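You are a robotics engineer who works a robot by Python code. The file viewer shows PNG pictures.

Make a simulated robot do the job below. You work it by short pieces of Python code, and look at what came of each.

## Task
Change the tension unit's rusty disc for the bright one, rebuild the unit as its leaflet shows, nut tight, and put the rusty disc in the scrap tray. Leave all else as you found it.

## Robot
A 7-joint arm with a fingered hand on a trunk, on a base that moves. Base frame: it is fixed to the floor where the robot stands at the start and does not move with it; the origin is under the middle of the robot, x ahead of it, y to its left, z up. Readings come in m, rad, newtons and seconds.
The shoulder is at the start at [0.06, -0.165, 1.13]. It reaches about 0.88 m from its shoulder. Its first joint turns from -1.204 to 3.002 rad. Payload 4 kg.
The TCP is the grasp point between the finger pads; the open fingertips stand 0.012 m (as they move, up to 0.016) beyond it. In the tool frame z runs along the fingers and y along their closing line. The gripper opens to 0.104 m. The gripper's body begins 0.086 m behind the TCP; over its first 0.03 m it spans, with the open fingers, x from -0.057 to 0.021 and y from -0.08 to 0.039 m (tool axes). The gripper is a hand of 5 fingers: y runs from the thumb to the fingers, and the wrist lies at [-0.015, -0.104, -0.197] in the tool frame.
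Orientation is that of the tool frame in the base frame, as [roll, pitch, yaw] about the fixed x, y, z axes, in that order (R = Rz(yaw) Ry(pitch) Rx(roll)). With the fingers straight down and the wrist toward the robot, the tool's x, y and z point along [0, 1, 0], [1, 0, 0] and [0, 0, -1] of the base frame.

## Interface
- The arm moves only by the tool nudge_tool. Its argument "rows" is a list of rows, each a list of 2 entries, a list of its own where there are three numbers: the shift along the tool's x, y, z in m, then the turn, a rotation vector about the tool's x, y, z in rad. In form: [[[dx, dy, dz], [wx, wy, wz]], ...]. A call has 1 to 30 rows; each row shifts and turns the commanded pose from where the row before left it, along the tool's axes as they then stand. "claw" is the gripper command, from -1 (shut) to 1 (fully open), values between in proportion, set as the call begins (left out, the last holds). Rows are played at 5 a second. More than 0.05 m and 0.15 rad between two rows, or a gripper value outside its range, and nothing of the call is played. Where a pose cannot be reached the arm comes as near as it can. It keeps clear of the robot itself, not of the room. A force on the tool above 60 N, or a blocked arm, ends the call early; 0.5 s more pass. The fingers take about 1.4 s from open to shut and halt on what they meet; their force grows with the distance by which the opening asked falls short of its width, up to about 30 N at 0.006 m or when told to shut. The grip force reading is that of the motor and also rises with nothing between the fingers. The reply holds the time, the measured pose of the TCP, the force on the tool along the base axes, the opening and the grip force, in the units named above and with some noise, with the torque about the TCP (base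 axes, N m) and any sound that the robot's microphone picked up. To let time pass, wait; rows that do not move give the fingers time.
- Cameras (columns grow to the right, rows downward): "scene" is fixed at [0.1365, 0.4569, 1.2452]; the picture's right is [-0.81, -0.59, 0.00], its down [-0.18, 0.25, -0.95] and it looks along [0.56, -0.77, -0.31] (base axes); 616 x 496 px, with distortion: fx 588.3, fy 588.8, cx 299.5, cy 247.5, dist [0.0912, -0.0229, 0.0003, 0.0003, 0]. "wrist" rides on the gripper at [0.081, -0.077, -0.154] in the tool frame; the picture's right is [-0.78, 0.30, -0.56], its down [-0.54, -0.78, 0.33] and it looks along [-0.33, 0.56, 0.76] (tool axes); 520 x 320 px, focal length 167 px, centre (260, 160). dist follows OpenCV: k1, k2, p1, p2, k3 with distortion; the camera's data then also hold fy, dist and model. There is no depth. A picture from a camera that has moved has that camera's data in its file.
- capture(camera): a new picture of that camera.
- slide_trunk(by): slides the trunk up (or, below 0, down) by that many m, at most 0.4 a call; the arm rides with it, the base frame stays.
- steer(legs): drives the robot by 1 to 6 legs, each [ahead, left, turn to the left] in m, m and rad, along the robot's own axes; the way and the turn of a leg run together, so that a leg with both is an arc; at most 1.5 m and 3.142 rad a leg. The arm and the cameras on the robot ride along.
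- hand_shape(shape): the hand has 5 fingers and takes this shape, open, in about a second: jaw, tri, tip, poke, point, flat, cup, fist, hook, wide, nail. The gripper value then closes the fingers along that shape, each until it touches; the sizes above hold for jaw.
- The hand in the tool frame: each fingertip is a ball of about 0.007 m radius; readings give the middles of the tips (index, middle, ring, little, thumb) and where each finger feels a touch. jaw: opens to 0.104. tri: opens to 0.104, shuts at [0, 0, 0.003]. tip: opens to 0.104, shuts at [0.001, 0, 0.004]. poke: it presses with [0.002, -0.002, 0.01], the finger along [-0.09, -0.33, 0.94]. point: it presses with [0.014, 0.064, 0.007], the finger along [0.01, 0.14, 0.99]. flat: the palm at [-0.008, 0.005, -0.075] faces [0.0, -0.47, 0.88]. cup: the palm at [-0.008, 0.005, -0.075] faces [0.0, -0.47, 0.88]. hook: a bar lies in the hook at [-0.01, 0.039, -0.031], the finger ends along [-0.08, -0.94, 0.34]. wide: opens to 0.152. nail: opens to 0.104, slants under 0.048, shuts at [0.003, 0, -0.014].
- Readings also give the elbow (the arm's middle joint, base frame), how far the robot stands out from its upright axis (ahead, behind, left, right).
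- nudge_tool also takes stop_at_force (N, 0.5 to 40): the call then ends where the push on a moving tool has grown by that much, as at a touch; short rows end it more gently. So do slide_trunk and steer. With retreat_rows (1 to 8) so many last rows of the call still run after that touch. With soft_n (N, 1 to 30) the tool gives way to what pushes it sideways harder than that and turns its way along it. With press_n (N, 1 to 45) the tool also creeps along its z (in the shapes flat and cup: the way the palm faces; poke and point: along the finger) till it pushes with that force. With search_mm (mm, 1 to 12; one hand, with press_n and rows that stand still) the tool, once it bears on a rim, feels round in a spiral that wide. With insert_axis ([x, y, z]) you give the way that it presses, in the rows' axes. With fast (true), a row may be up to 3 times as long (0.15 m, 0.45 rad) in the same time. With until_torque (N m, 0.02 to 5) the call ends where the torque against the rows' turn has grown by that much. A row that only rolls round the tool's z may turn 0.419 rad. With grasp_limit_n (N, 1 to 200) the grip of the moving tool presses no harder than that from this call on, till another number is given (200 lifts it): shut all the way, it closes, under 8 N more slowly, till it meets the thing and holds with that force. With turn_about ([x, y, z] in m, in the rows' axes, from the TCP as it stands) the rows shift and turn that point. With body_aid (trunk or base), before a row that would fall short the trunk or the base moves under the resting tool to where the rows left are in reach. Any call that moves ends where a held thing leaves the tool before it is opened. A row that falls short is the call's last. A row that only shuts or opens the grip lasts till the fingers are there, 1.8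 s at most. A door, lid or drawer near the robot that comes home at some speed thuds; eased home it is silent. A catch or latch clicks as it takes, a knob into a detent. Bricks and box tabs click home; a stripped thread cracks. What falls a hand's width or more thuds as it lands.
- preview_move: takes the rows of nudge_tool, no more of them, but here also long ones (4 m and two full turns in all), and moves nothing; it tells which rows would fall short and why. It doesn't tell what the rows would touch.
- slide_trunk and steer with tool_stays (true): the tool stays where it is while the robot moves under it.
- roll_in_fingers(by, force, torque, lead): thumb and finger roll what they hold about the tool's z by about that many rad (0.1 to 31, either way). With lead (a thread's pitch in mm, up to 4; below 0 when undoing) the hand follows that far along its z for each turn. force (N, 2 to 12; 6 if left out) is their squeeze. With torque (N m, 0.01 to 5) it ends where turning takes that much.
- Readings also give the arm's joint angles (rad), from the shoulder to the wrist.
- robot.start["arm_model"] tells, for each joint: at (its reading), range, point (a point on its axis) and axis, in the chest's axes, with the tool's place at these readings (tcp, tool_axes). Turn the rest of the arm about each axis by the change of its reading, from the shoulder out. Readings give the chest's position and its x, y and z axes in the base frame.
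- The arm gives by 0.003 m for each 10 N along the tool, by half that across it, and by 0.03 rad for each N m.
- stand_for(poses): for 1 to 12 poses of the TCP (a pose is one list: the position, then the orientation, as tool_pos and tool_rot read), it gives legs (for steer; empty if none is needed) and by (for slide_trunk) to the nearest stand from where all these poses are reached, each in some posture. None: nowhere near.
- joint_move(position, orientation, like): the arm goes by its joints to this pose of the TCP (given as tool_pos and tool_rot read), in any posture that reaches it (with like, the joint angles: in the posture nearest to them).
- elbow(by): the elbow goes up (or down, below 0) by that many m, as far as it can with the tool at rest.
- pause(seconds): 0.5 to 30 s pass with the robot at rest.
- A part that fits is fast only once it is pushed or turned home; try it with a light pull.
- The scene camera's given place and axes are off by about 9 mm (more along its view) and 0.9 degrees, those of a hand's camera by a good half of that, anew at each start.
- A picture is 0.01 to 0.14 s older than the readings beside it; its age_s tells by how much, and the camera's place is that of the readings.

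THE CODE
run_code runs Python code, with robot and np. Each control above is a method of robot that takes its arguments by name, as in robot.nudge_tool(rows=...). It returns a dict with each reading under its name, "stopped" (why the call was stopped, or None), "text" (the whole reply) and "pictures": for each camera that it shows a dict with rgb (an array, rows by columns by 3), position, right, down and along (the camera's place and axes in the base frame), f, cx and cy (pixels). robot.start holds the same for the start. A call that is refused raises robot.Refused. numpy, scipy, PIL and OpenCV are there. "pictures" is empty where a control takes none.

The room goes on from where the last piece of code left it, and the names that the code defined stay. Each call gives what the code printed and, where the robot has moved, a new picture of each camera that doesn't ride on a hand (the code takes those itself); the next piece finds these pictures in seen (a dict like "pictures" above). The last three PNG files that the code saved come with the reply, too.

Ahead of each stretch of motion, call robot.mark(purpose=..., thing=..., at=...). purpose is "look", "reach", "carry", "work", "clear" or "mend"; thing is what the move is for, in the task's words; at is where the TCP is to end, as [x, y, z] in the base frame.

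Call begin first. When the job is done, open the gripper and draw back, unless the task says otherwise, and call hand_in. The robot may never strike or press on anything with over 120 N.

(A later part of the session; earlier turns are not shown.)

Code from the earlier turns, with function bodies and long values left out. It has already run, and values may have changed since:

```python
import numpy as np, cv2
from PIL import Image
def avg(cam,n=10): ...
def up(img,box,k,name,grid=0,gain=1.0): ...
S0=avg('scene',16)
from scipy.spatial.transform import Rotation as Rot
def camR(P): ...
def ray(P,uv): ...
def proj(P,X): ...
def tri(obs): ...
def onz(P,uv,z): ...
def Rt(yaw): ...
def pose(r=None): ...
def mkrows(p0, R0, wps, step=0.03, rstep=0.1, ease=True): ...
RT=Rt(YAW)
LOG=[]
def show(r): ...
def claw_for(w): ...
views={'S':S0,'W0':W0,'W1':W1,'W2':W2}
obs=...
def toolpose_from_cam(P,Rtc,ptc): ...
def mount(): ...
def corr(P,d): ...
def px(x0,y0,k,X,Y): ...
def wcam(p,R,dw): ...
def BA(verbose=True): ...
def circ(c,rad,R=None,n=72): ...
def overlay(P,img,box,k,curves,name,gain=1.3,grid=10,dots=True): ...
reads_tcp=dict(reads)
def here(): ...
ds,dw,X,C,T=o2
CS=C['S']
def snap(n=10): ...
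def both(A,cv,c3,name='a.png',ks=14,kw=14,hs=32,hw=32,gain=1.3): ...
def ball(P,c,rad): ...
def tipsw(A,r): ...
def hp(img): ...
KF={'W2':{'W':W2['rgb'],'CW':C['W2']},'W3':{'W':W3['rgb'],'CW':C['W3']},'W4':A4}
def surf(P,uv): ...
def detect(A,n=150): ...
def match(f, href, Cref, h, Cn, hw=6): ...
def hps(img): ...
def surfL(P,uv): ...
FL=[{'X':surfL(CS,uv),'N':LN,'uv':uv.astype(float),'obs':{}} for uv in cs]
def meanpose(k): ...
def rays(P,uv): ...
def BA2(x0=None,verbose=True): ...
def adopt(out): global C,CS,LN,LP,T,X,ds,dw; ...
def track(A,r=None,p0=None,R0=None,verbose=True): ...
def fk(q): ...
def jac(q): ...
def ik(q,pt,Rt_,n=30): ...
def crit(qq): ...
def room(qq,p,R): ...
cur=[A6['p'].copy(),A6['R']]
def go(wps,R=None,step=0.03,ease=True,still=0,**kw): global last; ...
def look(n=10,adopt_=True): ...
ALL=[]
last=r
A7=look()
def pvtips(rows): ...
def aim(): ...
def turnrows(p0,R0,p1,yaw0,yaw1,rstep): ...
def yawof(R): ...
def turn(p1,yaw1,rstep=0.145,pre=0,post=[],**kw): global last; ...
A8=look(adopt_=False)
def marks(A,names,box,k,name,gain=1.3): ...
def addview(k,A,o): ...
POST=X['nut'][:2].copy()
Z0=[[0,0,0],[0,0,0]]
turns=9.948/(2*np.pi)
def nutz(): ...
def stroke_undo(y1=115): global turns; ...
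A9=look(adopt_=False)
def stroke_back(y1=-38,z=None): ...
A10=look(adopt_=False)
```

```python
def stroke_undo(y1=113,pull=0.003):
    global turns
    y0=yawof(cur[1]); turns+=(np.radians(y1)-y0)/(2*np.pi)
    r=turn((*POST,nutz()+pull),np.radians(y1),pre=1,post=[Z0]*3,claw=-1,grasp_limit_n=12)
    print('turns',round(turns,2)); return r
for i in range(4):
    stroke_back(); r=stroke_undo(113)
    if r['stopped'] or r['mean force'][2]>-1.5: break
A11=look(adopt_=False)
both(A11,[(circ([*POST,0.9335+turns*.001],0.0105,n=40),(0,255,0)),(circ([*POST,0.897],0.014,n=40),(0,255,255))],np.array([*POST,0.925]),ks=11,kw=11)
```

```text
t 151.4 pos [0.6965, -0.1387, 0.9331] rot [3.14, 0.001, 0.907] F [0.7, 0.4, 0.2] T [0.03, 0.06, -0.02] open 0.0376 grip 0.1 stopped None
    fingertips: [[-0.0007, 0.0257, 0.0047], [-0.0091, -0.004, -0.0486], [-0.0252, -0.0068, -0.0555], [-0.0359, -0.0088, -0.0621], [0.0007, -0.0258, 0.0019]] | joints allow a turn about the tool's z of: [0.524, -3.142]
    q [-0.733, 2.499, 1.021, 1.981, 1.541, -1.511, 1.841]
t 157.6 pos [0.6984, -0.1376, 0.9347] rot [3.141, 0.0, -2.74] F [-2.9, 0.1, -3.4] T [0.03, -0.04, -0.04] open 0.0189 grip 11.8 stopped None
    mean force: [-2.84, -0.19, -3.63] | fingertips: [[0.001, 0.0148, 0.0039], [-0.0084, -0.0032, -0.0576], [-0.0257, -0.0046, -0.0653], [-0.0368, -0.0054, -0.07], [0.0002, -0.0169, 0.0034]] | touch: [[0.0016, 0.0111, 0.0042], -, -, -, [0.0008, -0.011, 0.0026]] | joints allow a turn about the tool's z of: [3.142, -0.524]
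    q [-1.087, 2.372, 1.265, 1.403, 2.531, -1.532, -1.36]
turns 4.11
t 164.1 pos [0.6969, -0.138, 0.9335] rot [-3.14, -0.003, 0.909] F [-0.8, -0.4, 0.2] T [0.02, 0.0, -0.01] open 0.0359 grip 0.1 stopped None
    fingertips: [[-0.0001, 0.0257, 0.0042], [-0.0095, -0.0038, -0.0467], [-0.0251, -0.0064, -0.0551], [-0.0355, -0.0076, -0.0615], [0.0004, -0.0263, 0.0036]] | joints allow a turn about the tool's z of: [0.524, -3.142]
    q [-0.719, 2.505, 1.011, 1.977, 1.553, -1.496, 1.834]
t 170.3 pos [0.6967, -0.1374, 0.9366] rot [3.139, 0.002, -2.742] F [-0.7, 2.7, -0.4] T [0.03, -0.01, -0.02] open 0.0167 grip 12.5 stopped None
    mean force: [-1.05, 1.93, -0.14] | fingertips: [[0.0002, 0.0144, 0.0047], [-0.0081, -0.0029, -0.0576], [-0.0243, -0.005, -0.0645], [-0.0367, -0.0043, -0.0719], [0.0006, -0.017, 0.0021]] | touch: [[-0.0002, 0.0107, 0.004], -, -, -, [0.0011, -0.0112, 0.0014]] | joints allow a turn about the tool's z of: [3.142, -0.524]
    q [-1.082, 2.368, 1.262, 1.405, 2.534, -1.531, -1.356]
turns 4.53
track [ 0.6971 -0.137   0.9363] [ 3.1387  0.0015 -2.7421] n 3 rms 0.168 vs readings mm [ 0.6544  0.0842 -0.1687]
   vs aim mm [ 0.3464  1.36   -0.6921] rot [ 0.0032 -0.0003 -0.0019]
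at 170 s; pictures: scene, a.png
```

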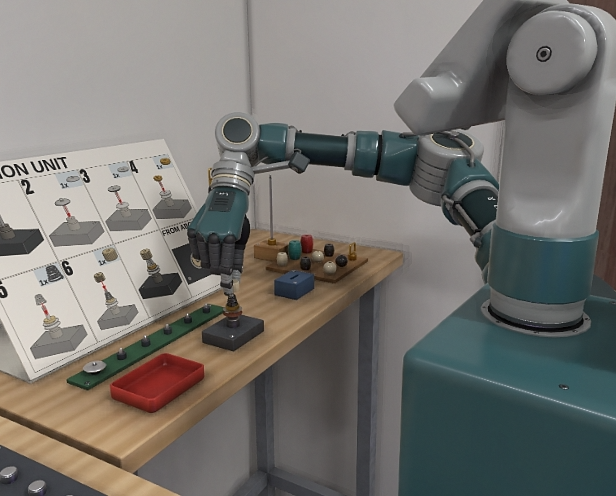

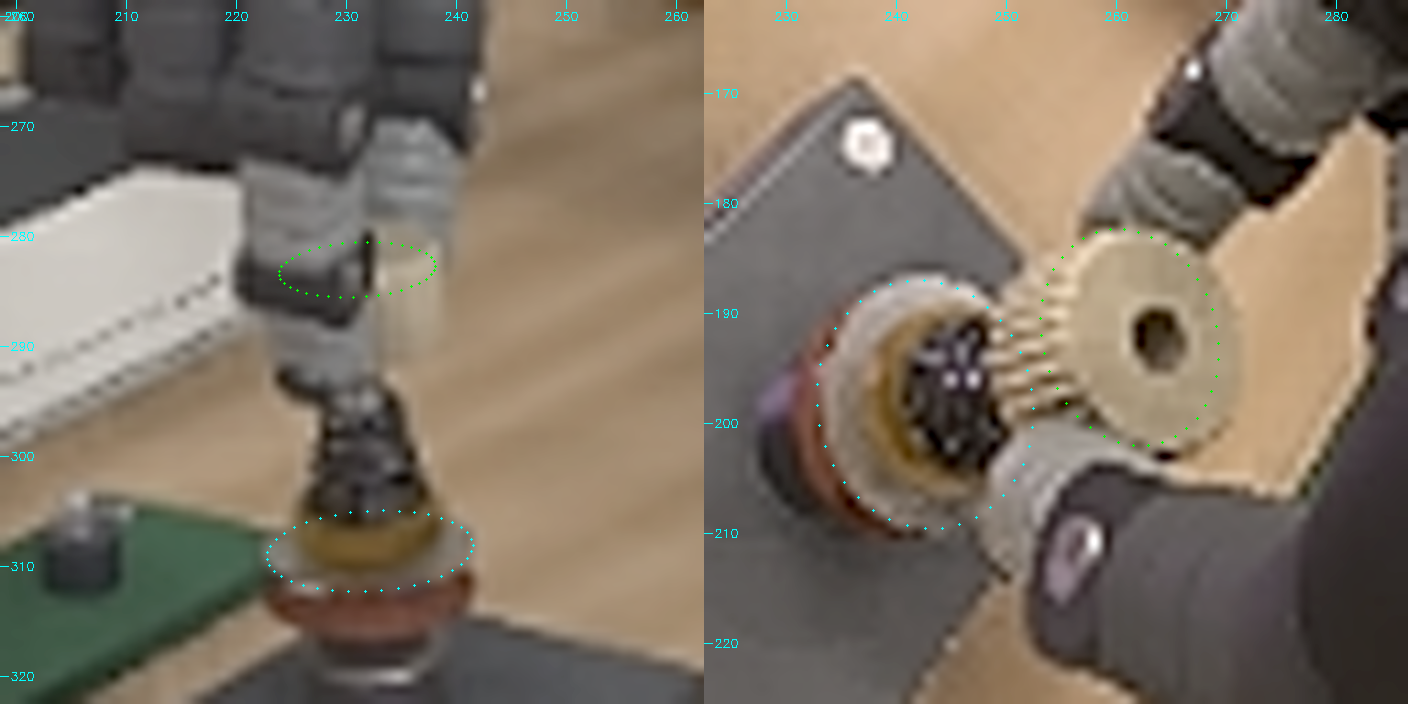

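```python
def path(p0,R0,wps,R1,slow0=0.012,slow1=0.012,vs=0.005,vf=0.028,rot=(0.0,1.0),rmax=0.13,cr=0.015):
    P=np.array([p0]+[np.array(w,float) for w in wps])
    for _ in range(3):
        if len(P)>2:
            Q=[P[0]]
            for i in range(1,len(P)-1):
                a=P[i-1]-P[i]; b=P[i+1]-P[i]; la=np.linalg.norm(a); lb=np.linalg.norm(b)
                Q+=[P[i]+a/la*min(0.3*la,cr),P[i]+b/lb*min(0.3*lb,cr)]
            Q.append(P[-1]); P=np.array(Q)
    s=np.r_[0,np.cumsum(np.linalg.norm(np.diff(P,axis=0),axis=1))]; L=s[-1]
    rv=(R0.inv()*R1).as_rotvec(); ang=np.linalg.norm(rv)
    g=np.linspace(0,L,400); u=np.clip((g/L-rot[0])/(rot[1]-rot[0]),0,1); u=0.5*u+0.5*u*u*(3-2*u)
    v=np.minimum(vf,np.minimum(vs+0.6*np.maximum(0,g-slow0),vs+0.6*np.maximum(0,L-g-slow1)))
    dt=np.maximum(np.diff(g)/v[1:],np.diff(u)*ang/rmax); tt=np.r_[0,np.cumsum(dt)]; n=max(1,int(np.ceil(tt[-1])))
    rows=[]; pc=np.array(p0); Rc=R0
    for ti in np.arange(1,n+1)/n*tt[-1]:
        gi=np.interp(ti,tt,g); pn=np.array([np.interp(gi,s,P[:,k]) for k in range(3)]); Rn=R0*Rot.from_rotvec(rv*np.interp(gi,g,u))
        rows.append([Rc.inv().apply(pn-pc).tolist(),(Rc.inv()*Rn).as_rotvec().tolist()]); pc,Rc=pn,Rn
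    return rows
def mv(wps,R=None,pre=0,still=0,pk={},**kw):
    global last
    R=R if R is not None else RT
    rows=[Z0]*pre+path(cur[0],cur[1],wps,R,**pk)+[Z0]*still
    r=robot.nudge_tool(rows=rows,**kw); last=r; LOG.append(r); print('rows',len(rows),end=' '); show(r)
    cur[0]=np.array(wps[-1],float); cur[1]=R; return r
PEG={i:X['p%d'%i][:2].copy() for i in range(1,7)}
robot.mark(purpose='carry',thing='nut of the tension unit',at=[*PEG[6],0.875])
r=mv([(*POST,0.968),(*PEG[6],0.945),(*PEG[6],0.890)],pk=dict(slow0=0.012,slow1=0.0,rot=(0.1,0.85)))
A12=look()
def pegcurves(i): return [(circ([*PEG[i],0.8635],0.0065,n=24),(0,255,255)),(np.array([X['p%d'%i]]),(255,0,255))]
def held(A,c,rads,col=(0,255,0),Rl=None):
    Rl=Rl or Rot.identity()
    return [(A['p']+A['R'].apply(np.array(c)+Rl.apply(circ([0,0,dz],rr,n=36))),col) for dz,rr in rads]
both(A12,pegcurves(6)+held(A12,[0,0,0],[(-0.004,0.0105),(0.0105,0.0112)]),np.array([*PEG[6],0.88]),ks=13,kw=13,hs=27,hw=27)
```

```text
rows 16 t 174.0 pos [0.791, -0.1743, 0.8872] rot [3.141, -0.005, 2.271] F [-0.1, 0.1, 0.3] T [0.01, -0.02, -0.03] open 0.0167 grip 11.6 stopped None
    fingertips: [[0.0002, 0.0144, 0.0047], [-0.0081, -0.0029, -0.0576], [-0.0243, -0.005, -0.0645], [-0.0367, -0.0043, -0.0719], [0.0006, -0.017, 0.0021]] | touch: [[0.0007, 0.0109, 0.0033], -, -, -, [0.0011, -0.0114, 0.0032]] | joints allow a turn about the tool's z of: [1.745, -1.047]
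track [ 0.7908 -0.1731  0.8881] [-3.1407 -0.0036  2.2712] n 26 rms 0.157 vs readings mm [-0.8555  0.2962  1.179 ]
   vs aim mm [ 0.6897  1.5022 -1.851 ] rot [0.0022 0.003  0.0022]
at 174 s; pictures: scene, a.png
```

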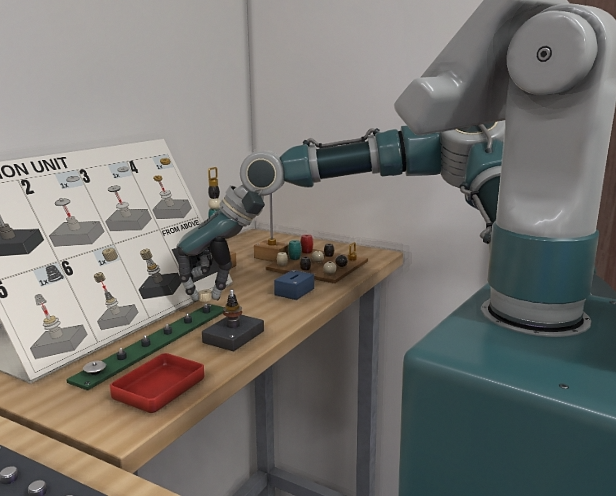

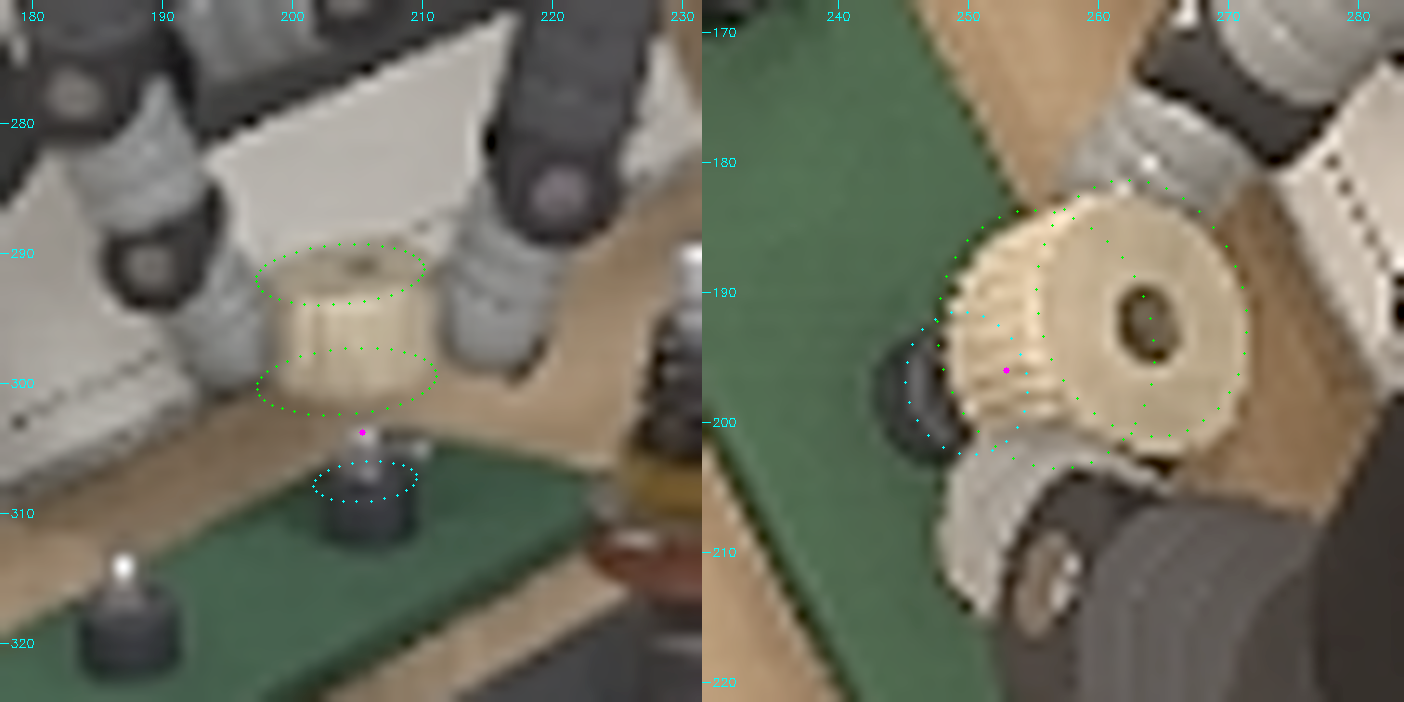

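```python
def tri2(A,us,uw):
    Xp,e=tri([(CS,us),(A['CW'],uw)]); print('point',Xp,'miss',e,'in tool mm',A['R'].inv().apply(Xp-A['p'])*1000); return Xp
Xn=tri2(A12,(205.3,290.9),(263.6,192.5))
print('to peg mm',(PEG[6]-Xn[:2])*1000)
c=A12['R'].inv().apply(Xn-A12['p'])
both(A12,pegcurves(6)+held(A12,c,[(0,0.0105),(0,0.0027),(0.014,0.0112)]),np.array([*PEG[6],0.88]),ks=16,kw=16,hs=20,hw=20)
# peg shape from the close side view
cv=[]
for i in (2,3): cv+=[(circ([*PEG[i],0.8635],0.0065,n=30),(0,255,255)),(circ([*PEG[i],0.8556],0.0065,n=30),(255,255,0)),(circ([*PEG[i],0.8635],0.0025,n=16),(255,0,0)),(circ([*PEG[i],0.8703],0.0018,n=12),(255,0,255))]
a=overlay(C['W8'],A8['W'],(65,140,150,172),14,cv,None); b=overlay(CS,S0['rgb'],(108,328,157,362),24,cv,None)
Image.fromarray(np.vstack([a[:,:1176],b])).save('b.png')
```

```text
point [ 0.7888 -0.1745  0.8935] miss [0.0003, 0.0003] in tool mm [ 0.2332 -2.4892 -5.3154]
to peg mm [ 1.348  -0.0648]
at 174 s; pictures: a.png, b.png
```

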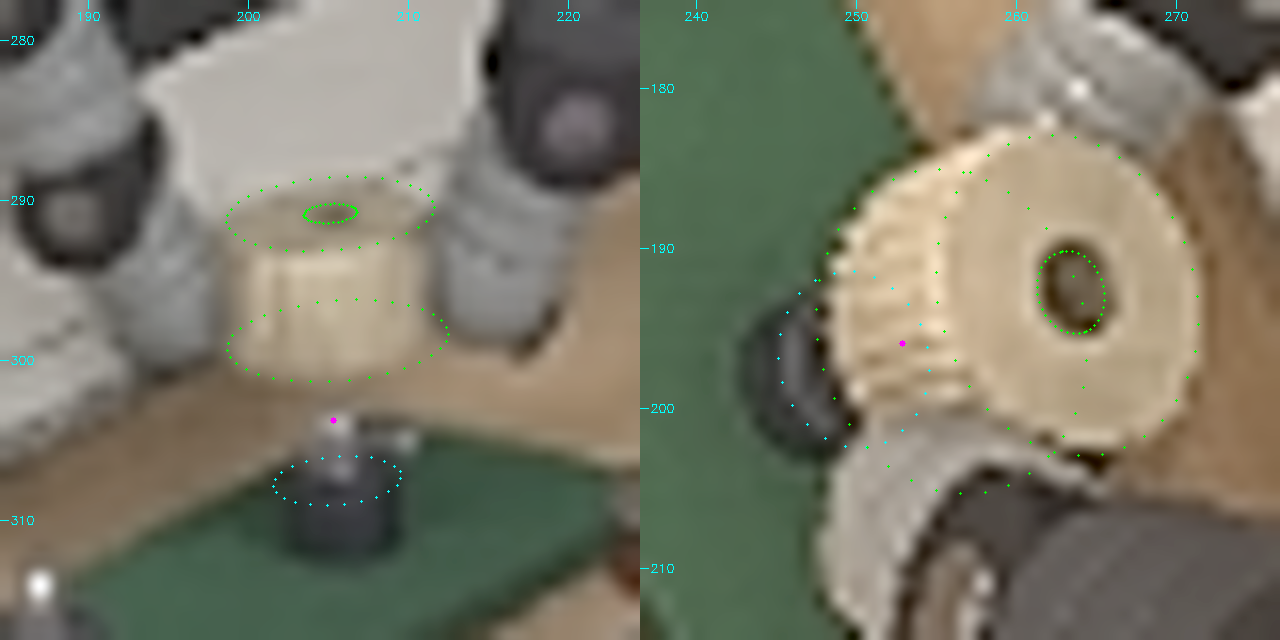

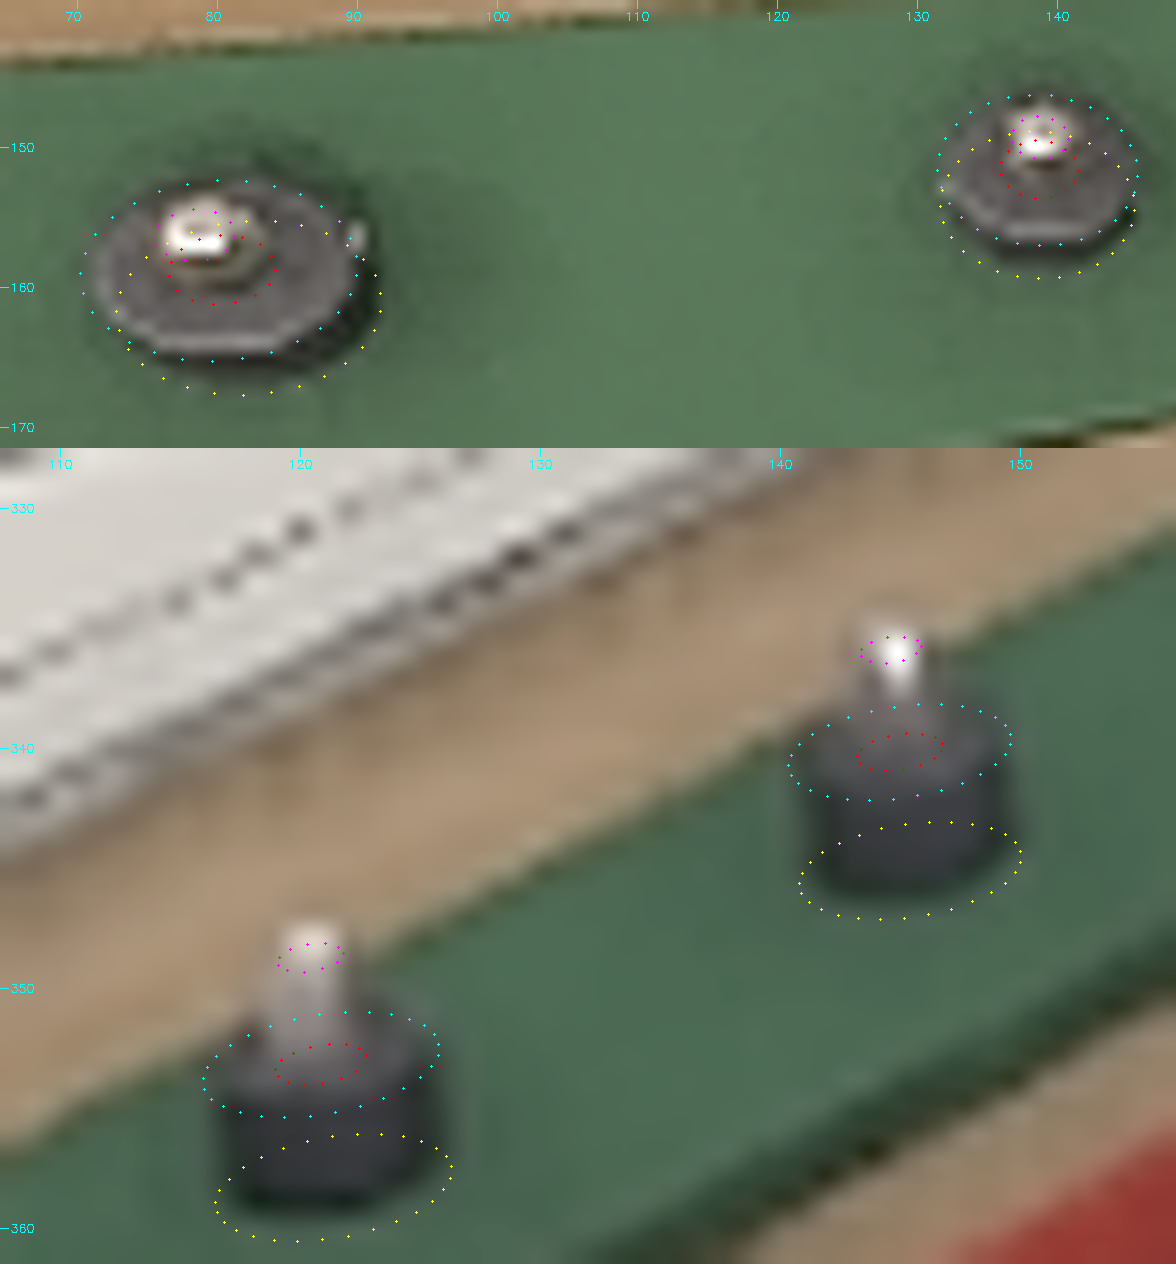

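```python
def lower(dxy,dz,first=0.003,f=4,vs=0.003,still=2,**kw):
    p=cur[0]; t=np.r_[p[:2]+dxy,p[2]-dz]
    wps=[np.r_[t[:2],p[2]-first],t] if first>0 else [t]
    return mv(wps,R=cur[1],pk=dict(vs=vs,vf=vs,cr=0.0005),stop_at_force=f,still=still,**kw)
r=lower(PEG[6]-Xn[:2],0.0155)
A13=look()
both(A13,pegcurves(6)+[(circ([*PEG[6],0.878],0.0105,n=36),(0,255,0)),(circ([*PEG[6],0.864],0.0112,n=36),(0,255,0))],np.array([*PEG[6],0.875]),ks=16,kw=16,hs=20,hw=20)
```

```text
rows 8 t 175.7 pos [0.7922, -0.1743, 0.8747] rot [-3.141, -0.004, 2.272] F [0.1, -0.5, 0.7] T [0.0, 0.01, 0.01] open 0.0158 grip 12.0 stopped None
    mean force: [-0.39, -0.45, 1.44] | fingertips: [[0.0002, 0.0144, 0.0047], [-0.0081, -0.0029, -0.0576], [-0.0243, -0.005, -0.0645], [-0.0367, -0.0043, -0.0719], [0.0006, -0.0168, 0.0023]] | touch: [[0.0002, 0.0106, 0.004], -, -, -, [0.0011, -0.0118, 0.0033]] | joints allow a turn about the tool's z of: [1.745, -1.047]
track [ 0.7917 -0.1735  0.8743] [-3.1413 -0.0036  2.2719] n 16 rms 0.215 vs readings mm [-1.1017 -0.1102  0.2254]
   vs aim mm [-0.4891 -0.2916  1.6187] rot [ 0.0005 -0.0004  0.0008]
at 176 s; pictures: scene, a.png
```

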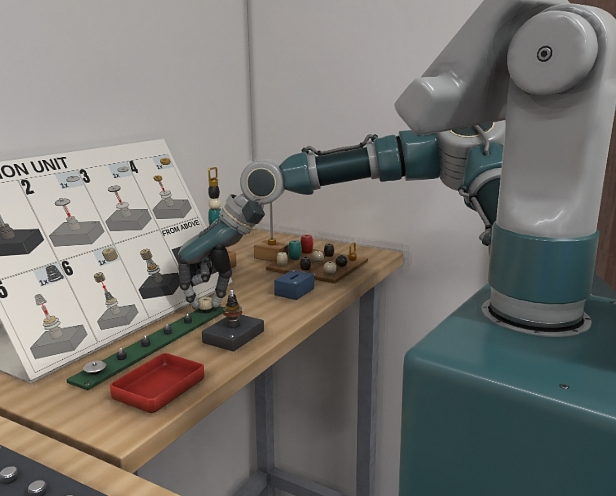

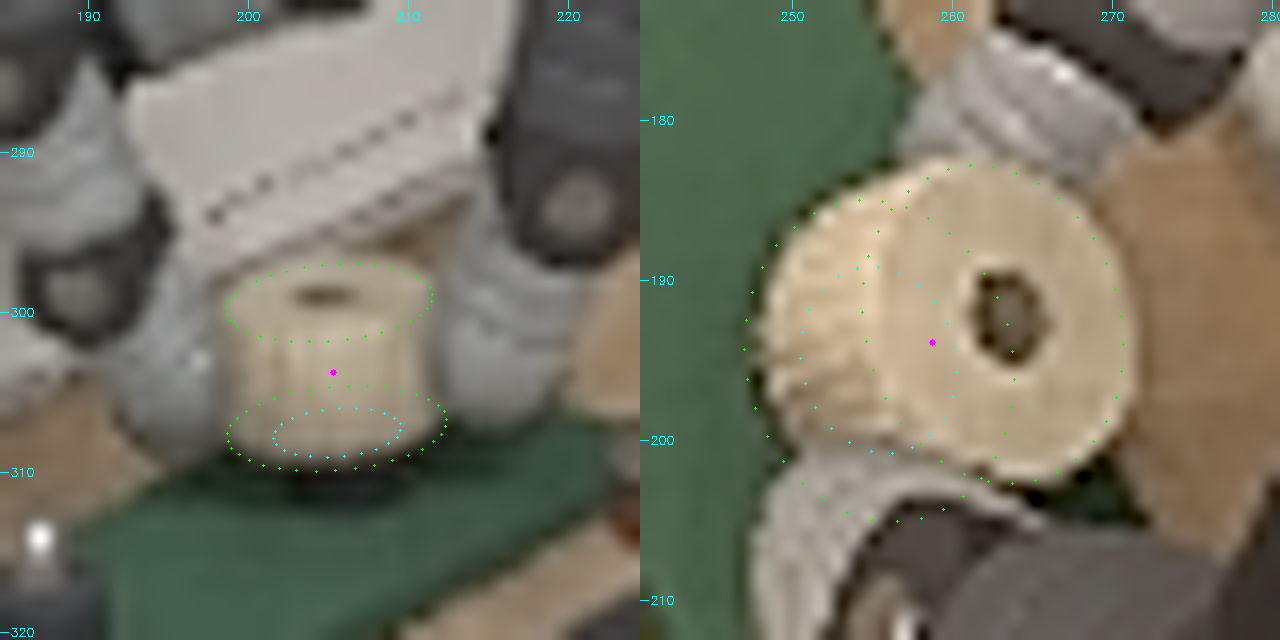

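```python
NUTGRIP=A13['p'].copy()
print(aim()[0])
cv=[(circ([*POST,z],rr,n=36),col) for z,rr,col in [(0.932,0.0025,(255,0,0)),(0.922,0.0052,(0,255,0)),(0.903,0.008,(0,255,0)),(0.9025,0.010,(255,255,0)),(0.8985,0.010,(255,255,0)),(0.897,0.014,(0,255,255))]]
a=overlay(CS,A13['S'],(214,282,250,322),22,cv,None,1.6,5); b=overlay(CS,A13['S'],(214,282,250,322),22,[],None,1.6,5)
Image.fromarray(np.hstack([a,b])).save('a.png')
up(A13['W'],(0,0,520,320),2,'b.png',20)
```

```text
[ 0.792  -0.1746  0.874 ]
at 176 s; pictures: scene, a.png, b.png
```

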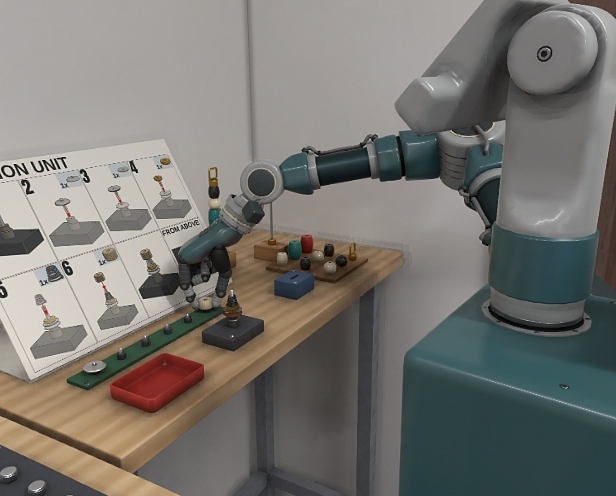

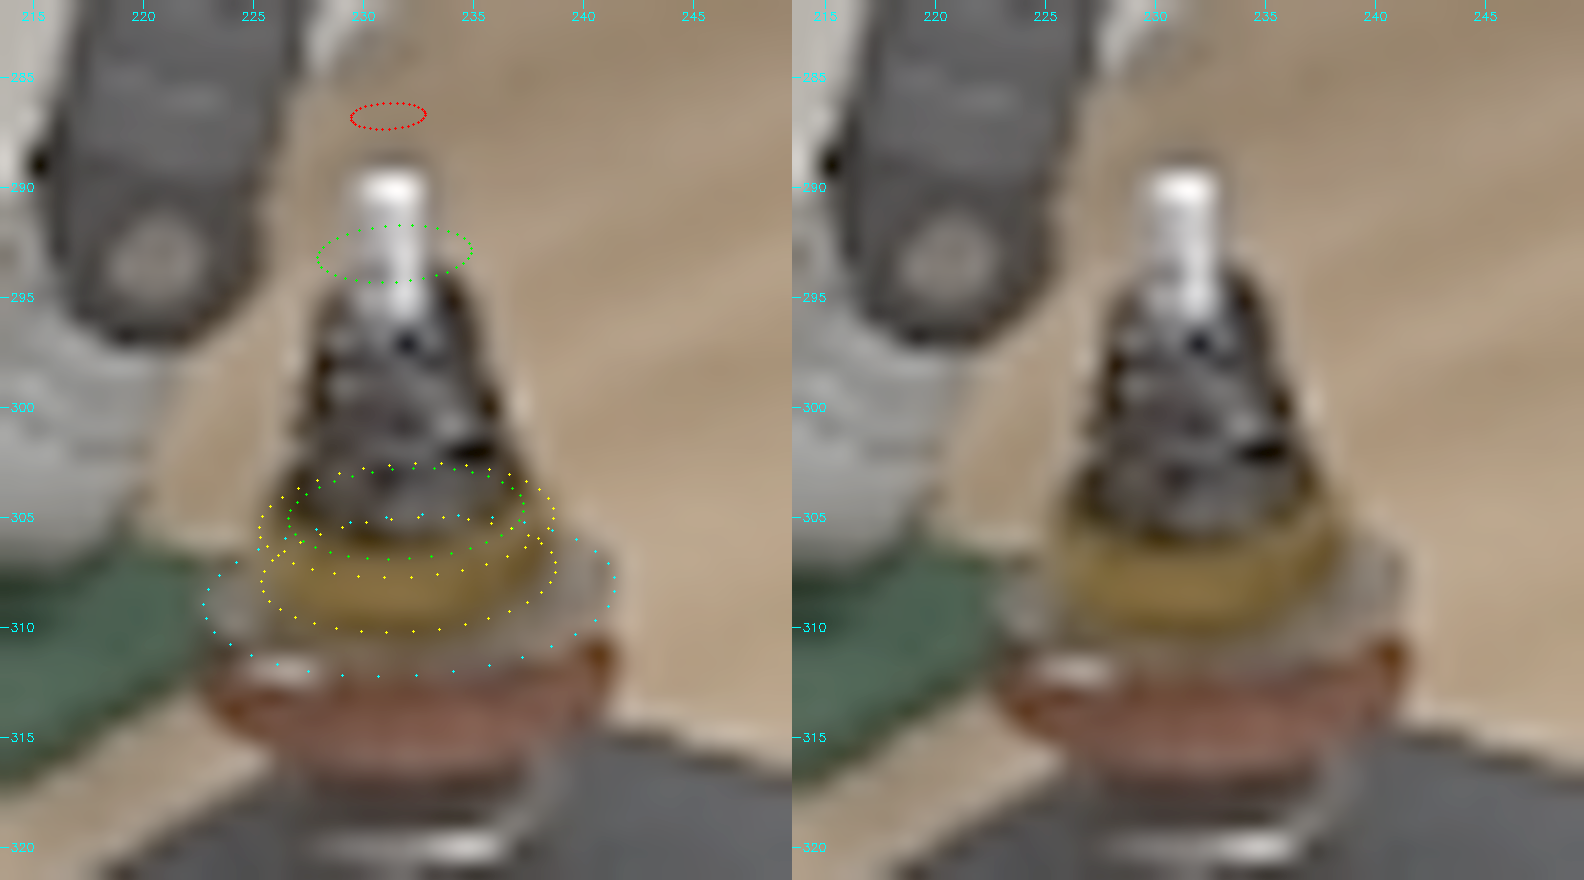

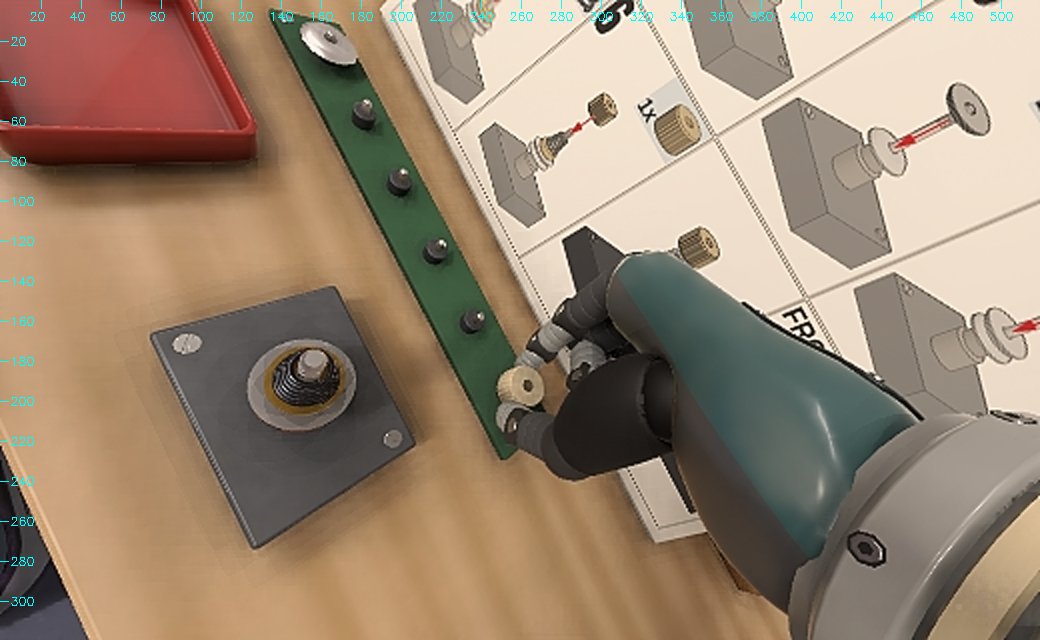

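```python
cv=[(circ([*POST,z],rr,n=48),col) for z,rr,col in [(0.9275,0.0025,(255,0,0)),(0.919,0.0052,(0,255,0)),(0.903,0.008,(0,255,0)),(0.9025,0.010,(255,255,0)),(0.897,0.014,(0,255,255))]]
cv+=[(np.array([X[n]]),(255,0,255)) for n in('scA','scB','blt','brt','flt','frt')]
overlay(A13['CW'],A13['W'],(115,160,185,222),16,cv,'a.png',1.5,10)
overlay(A13['CW'],A13['W'],(70,135,215,280),7,cv,'b.png',1.3,10)
cv=[(np.array([X['p%d'%i]]),(255,0,255)) for i in range(1,6)]+[(circ([*PEG[i],0.8645],0.006,n=24),(0,255,255)) for i in range(2,6)]
overlay(A13['CW'],A13['W'],(140,5,250,175),6,cv,'c.png',1.3,10)
```

```text
at 176 s; pictures: a.png, b.png, c.png
```

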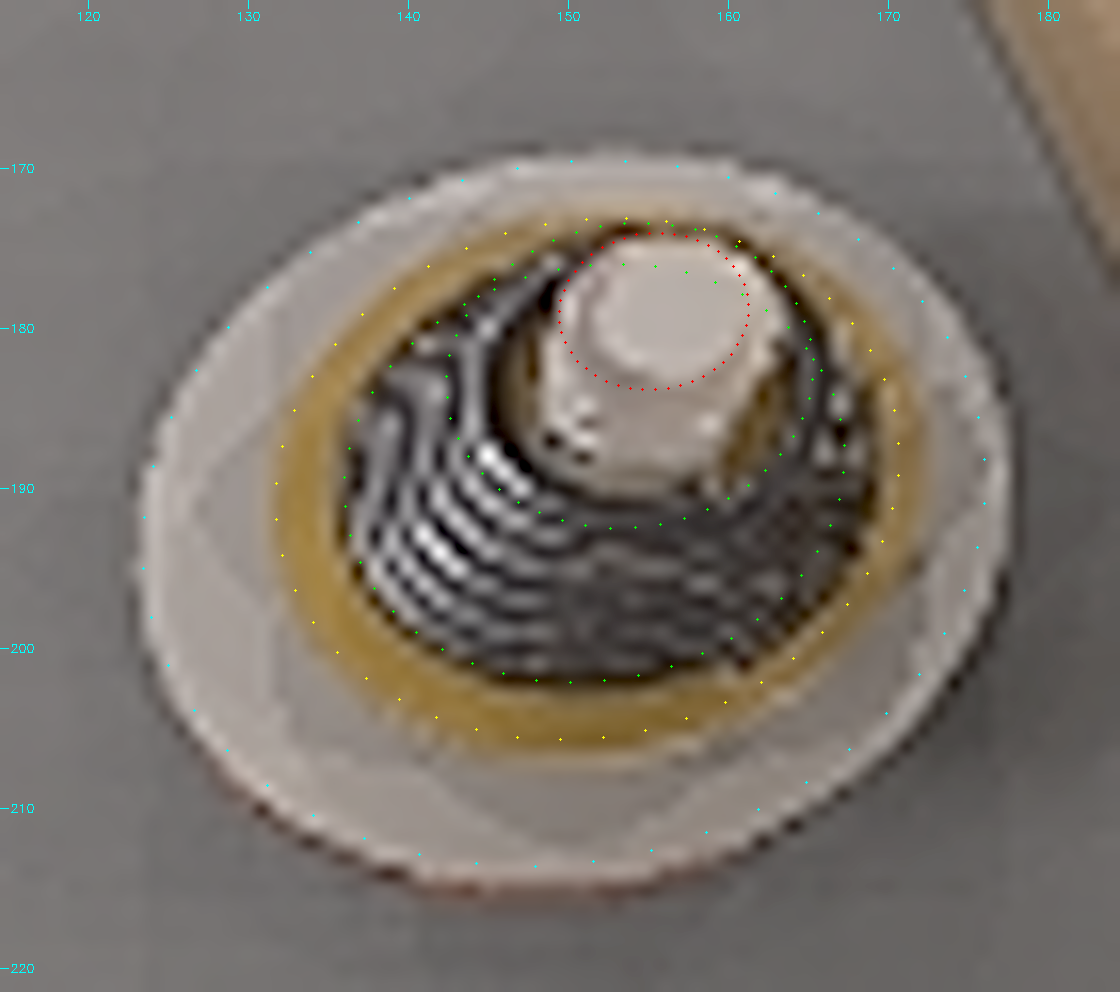

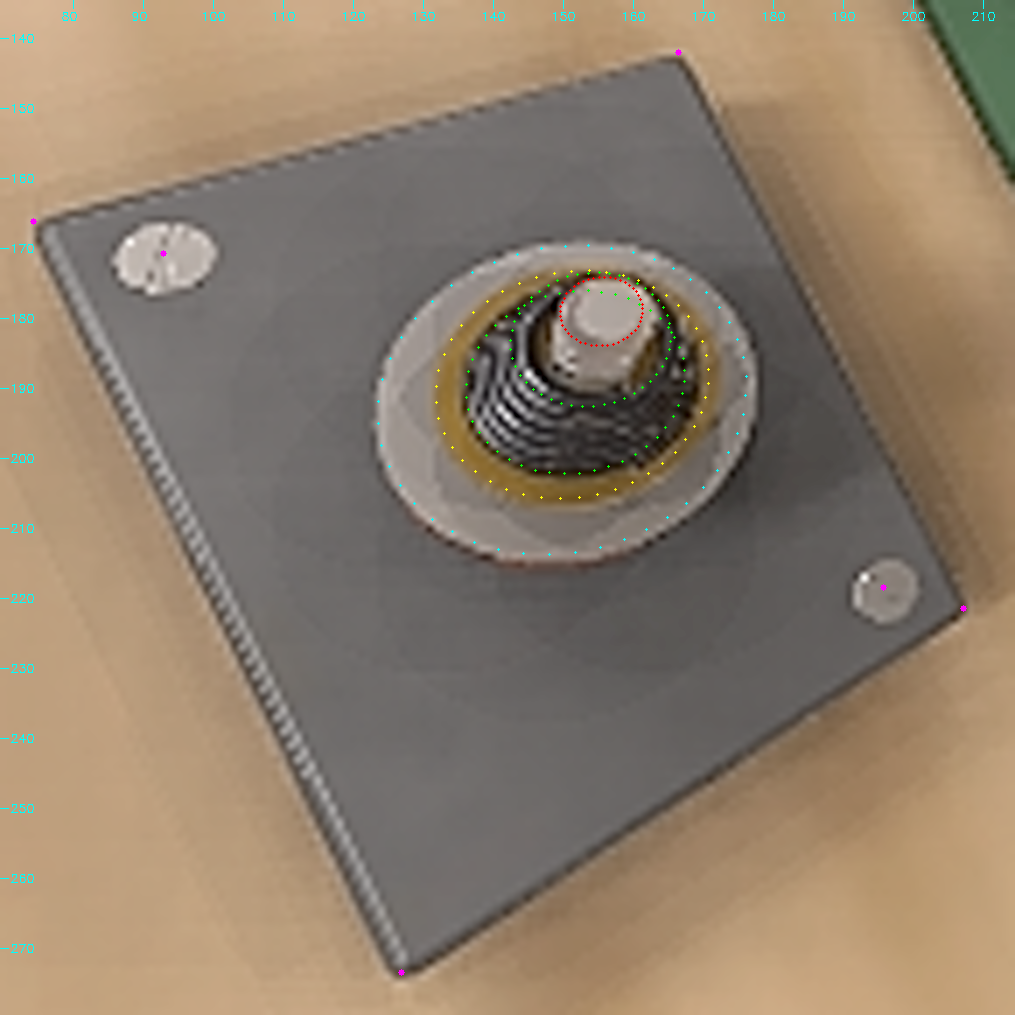

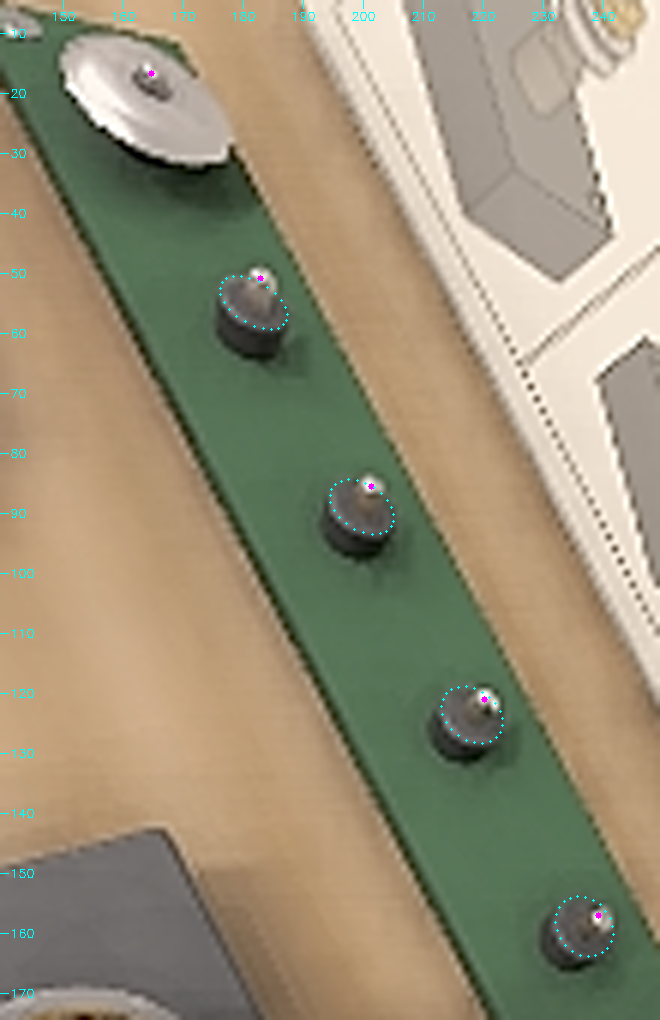

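```python
OFF=np.array([0,0.0011,0])
def sync():
    p,R=aim(); cur[0]=p+OFF; cur[1]=R; print('aim',cur[0],R.as_euler('xyz'))
def look(n=10,adopt_=False):
    A=track(snap(n),last); print('   vs aim mm',(A['p']-cur[0])*1000,'rot',(A['R']*cur[1].inv()).as_rotvec())
    A['r']=last; A['aim']=cur[0].copy(); ALL.append(A); return A
def grip(w=None,n=None,rows=1):
    global last
    kw={} if n is None else {'grasp_limit_n':n}
    r=robot.nudge_tool(rows=[Z0]*rows,claw=-1 if w is None else claw_for(w),**kw); last=r; LOG.append(r); show(r); return r
sync()
robot.mark(purpose='clear',thing='nut of the tension unit',at=cur[0].tolist())
grip(0.032)
robot.mark(purpose='reach',thing='spring of the tension unit',at=[*POST,0.9145])
p=cur[0]
r=mv([(p[0],p[1],0.945),(*POST,0.965),(*POST,0.9145)],pk=dict(slow0=0.006,slow1=0.008,vs=0.007))
A14=look()
tp=tipsw(A14,r)
spr=[(circ([*POST,z],rr,n=36),(0,255,0)) for z,rr in [(0.919,0.0054),(0.903,0.0082)]]
both(A14,spr+[(np.array([tp[0],tp[4]]),(255,0,0))],np.array([*POST,0.912]),ks=13,kw=13,hs=27,hw=27)
up(A14['S'],(185,285,225,320),16,'b.png',5,1.3)
```

```text
aim [ 0.792  -0.1736  0.874 ] [ 3.1413 -0.0006  2.2691]
t 177.2 pos [0.7926, -0.1749, 0.8736] rot [-3.141, -0.004, 2.272] F [-0.2, 0.3, -0.1] T [-0.03, 0.0, 0.01] open 0.0342 grip 0.0 stopped None
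    mean force: [-0.07, 0.29, 0.81] | fingertips: [[-0.0006, 0.024, 0.0037], [-0.0094, -0.0047, -0.048], [-0.0255, -0.006, -0.0583], [-0.0364, -0.0068, -0.0627], [-0.0009, -0.0246, 0.0023]] | joints allow a turn about the tool's z of: [1.745, -1.047]
rows 11 t 179.8 pos [0.6952, -0.1386, 0.9144] rot [-3.141, -0.004, 2.272] F [0.3, 0.3, -0.1] T [0.0, 0.03, -0.01] open 0.0341 grip 0.0 stopped None
    fingertips: [[-0.0006, 0.024, 0.0037], [-0.0083, -0.0042, -0.0468], [-0.0247, -0.0076, -0.056], [-0.036, -0.0087, -0.0613], [-0.0009, -0.0246, 0.0023]] | joints allow a turn about the tool's z of: [1.92, -1.92]
track [ 0.6964 -0.1391  0.9154] [-3.1404 -0.0032  2.2713] n 57 rms 0.127 vs readings mm [ 0.3098 -0.7196  1.1773]
   vs aim mm [-0.34   -0.7215  0.9048] rot [0.0017 0.003  0.0024]
at 180 s; pictures: scene, a.png, b.png
```

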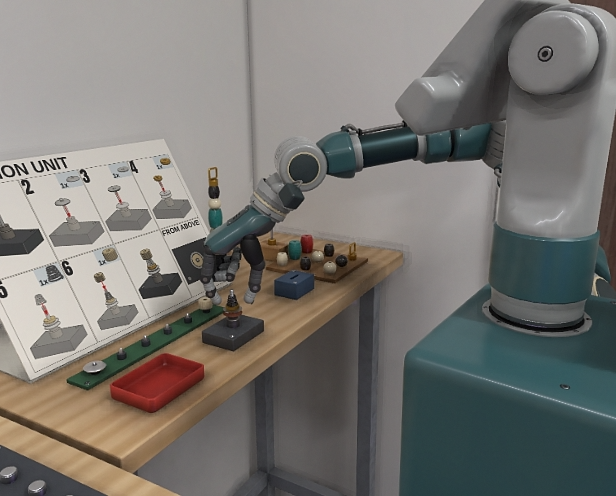

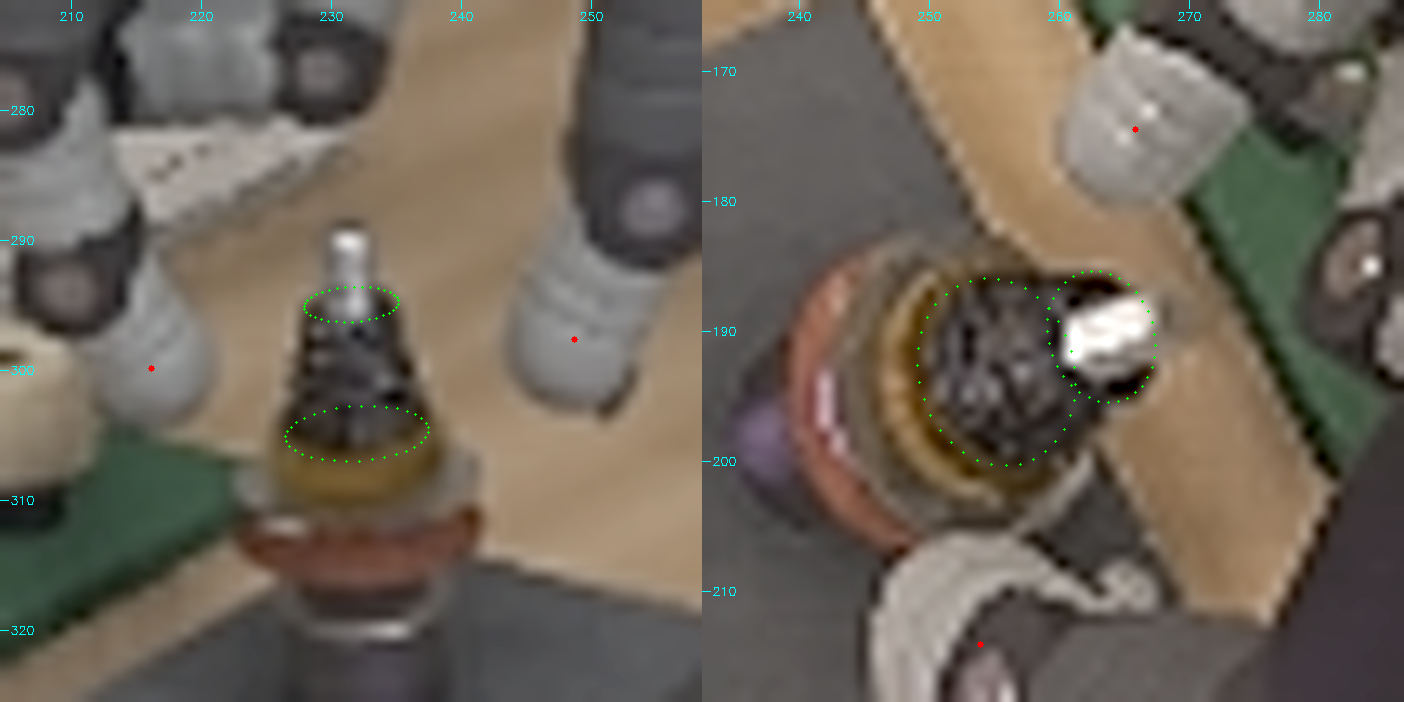

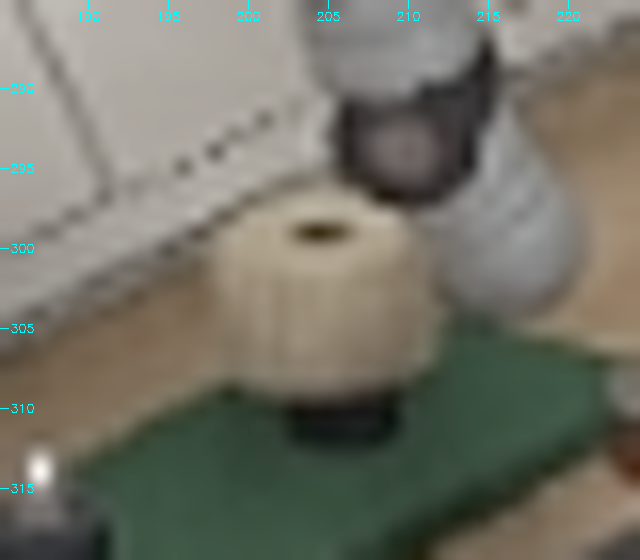

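```python
robot.mark(purpose='reach',thing='spring of the tension unit',at=[*POST,0.9145])
r=grip(n=7,rows=2)
A15=look(6)
tp=tipsw(A15,r)
both(A15,spr,np.array([*POST,0.912]),ks=16,kw=16,hs=22,hw=22)
```

```text
t 181.9 pos [0.6966, -0.14, 0.915] rot [3.141, -0.004, 2.272] F [3.0, 1.9, 0.6] T [0.01, 0.01, -0.02] open 0.01 grip 6.8 stopped None
    mean force: [0.72, 0.27, 0.43] | fingertips: [[0.0004, 0.0125, 0.0036], [-0.0088, -0.0046, -0.0533], [-0.0251, -0.0071, -0.061], [-0.036, -0.0078, -0.0674], [0.0002, -0.0131, 0.002]] | touch: [[0.0005, 0.0078, 0.0059], -, -, -, [-0.0006, -0.0074, 0.0039]] | joints allow a turn about the tool's z of: [1.92, -1.92]
track [ 0.6969 -0.1387  0.9154] [ 3.1416 -0.0034  2.2716] n 58 rms 0.138 vs readings mm [0.282  0.5996 0.289 ]
   vs aim mm [ 0.0926 -0.253   0.8601] rot [0.0026 0.0022 0.0027]
at 182 s; pictures: scene, a.png
```

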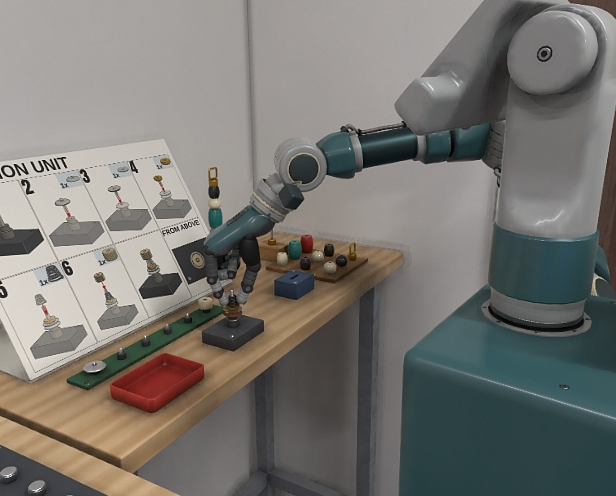

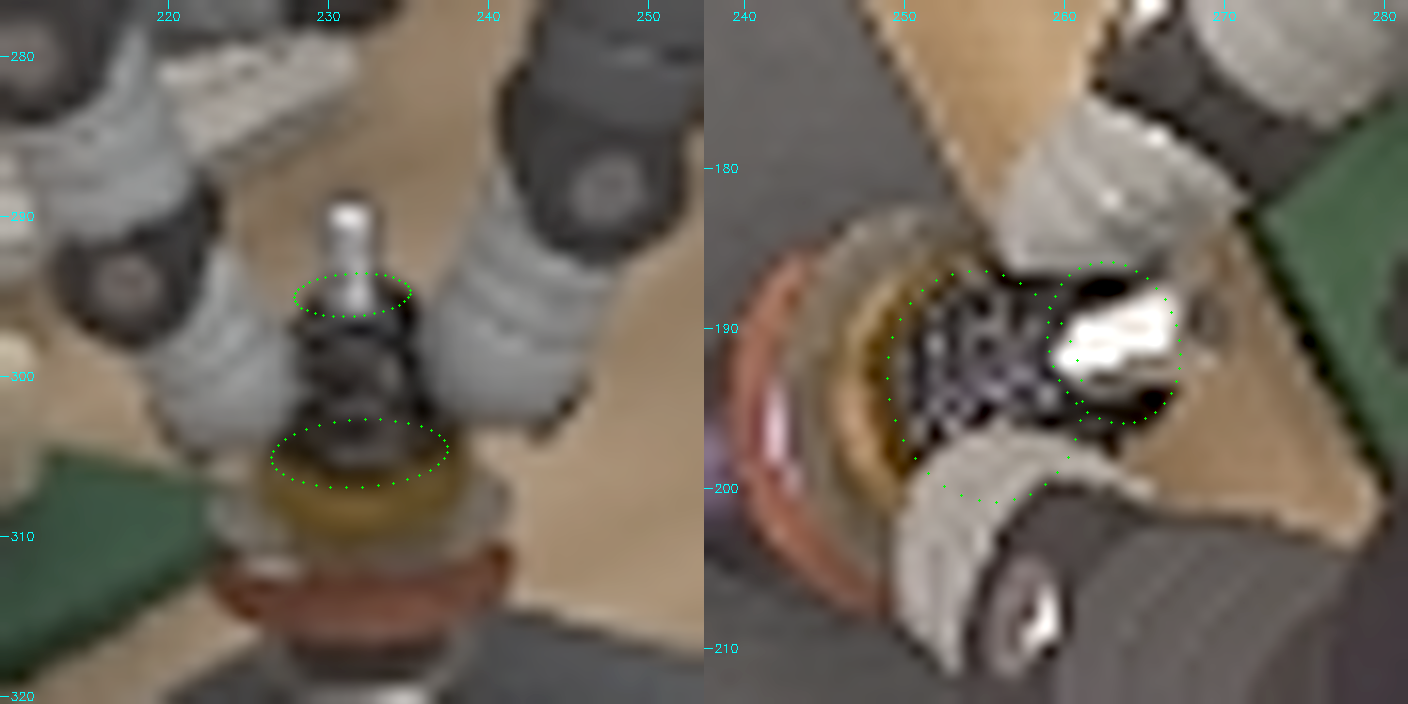

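```python
robot.mark(purpose='carry',thing='spring of the tension unit',at=[*PEG[5],0.877])
r=mv([(*POST,0.964),(*PEG[5],0.945),(*PEG[5],0.8895)],pk=dict(slow0=0.026,slow1=0.004,vs=0.005,cr=0.012))
A16=look()
def pegcurves(i): return [(circ([*PEG[i],0.8645],0.006,n=24),(0,255,255)),(np.array([X['p%d'%i]]),(255,0,255))]
both(A16,pegcurves(5)+held(A16,[0,0,0],[(-0.0036,0.0054),(0.0124,0.0082)]),np.array([*PEG[5],0.88]),ks=16,kw=16,hs=22,hw=22)
```

```text
rows 15 t 185.3 pos [0.7863, -0.1286, 0.8887] rot [-3.139, -0.006, 2.272] F [-0.2, 0.0, -0.5] T [0.0, 0.02, -0.01] open 0.0096 grip 6.3 stopped None
    fingertips: [[0.0002, 0.0112, 0.0038], [-0.0084, -0.0017, -0.0585], [-0.025, -0.0059, -0.065], [-0.0373, -0.006, -0.0707], [0.0015, -0.0113, 0.0016]] | touch: [[0.0005, 0.0059, 0.0054], -, -, -, [0.001, -0.0082, 0.0025]] | joints allow a turn about the tool's z of: [1.396, -1.047]
track [ 0.7859 -0.1288  0.89  ] [-3.1387 -0.0047  2.2721] n 29 rms 0.169 vs readings mm [-0.2192 -0.0748  1.2143]
   vs aim mm [-0.1543  0.1821  0.4585] rot [0.0018 0.0052 0.0031]
at 185 s; pictures: scene, a.png
```

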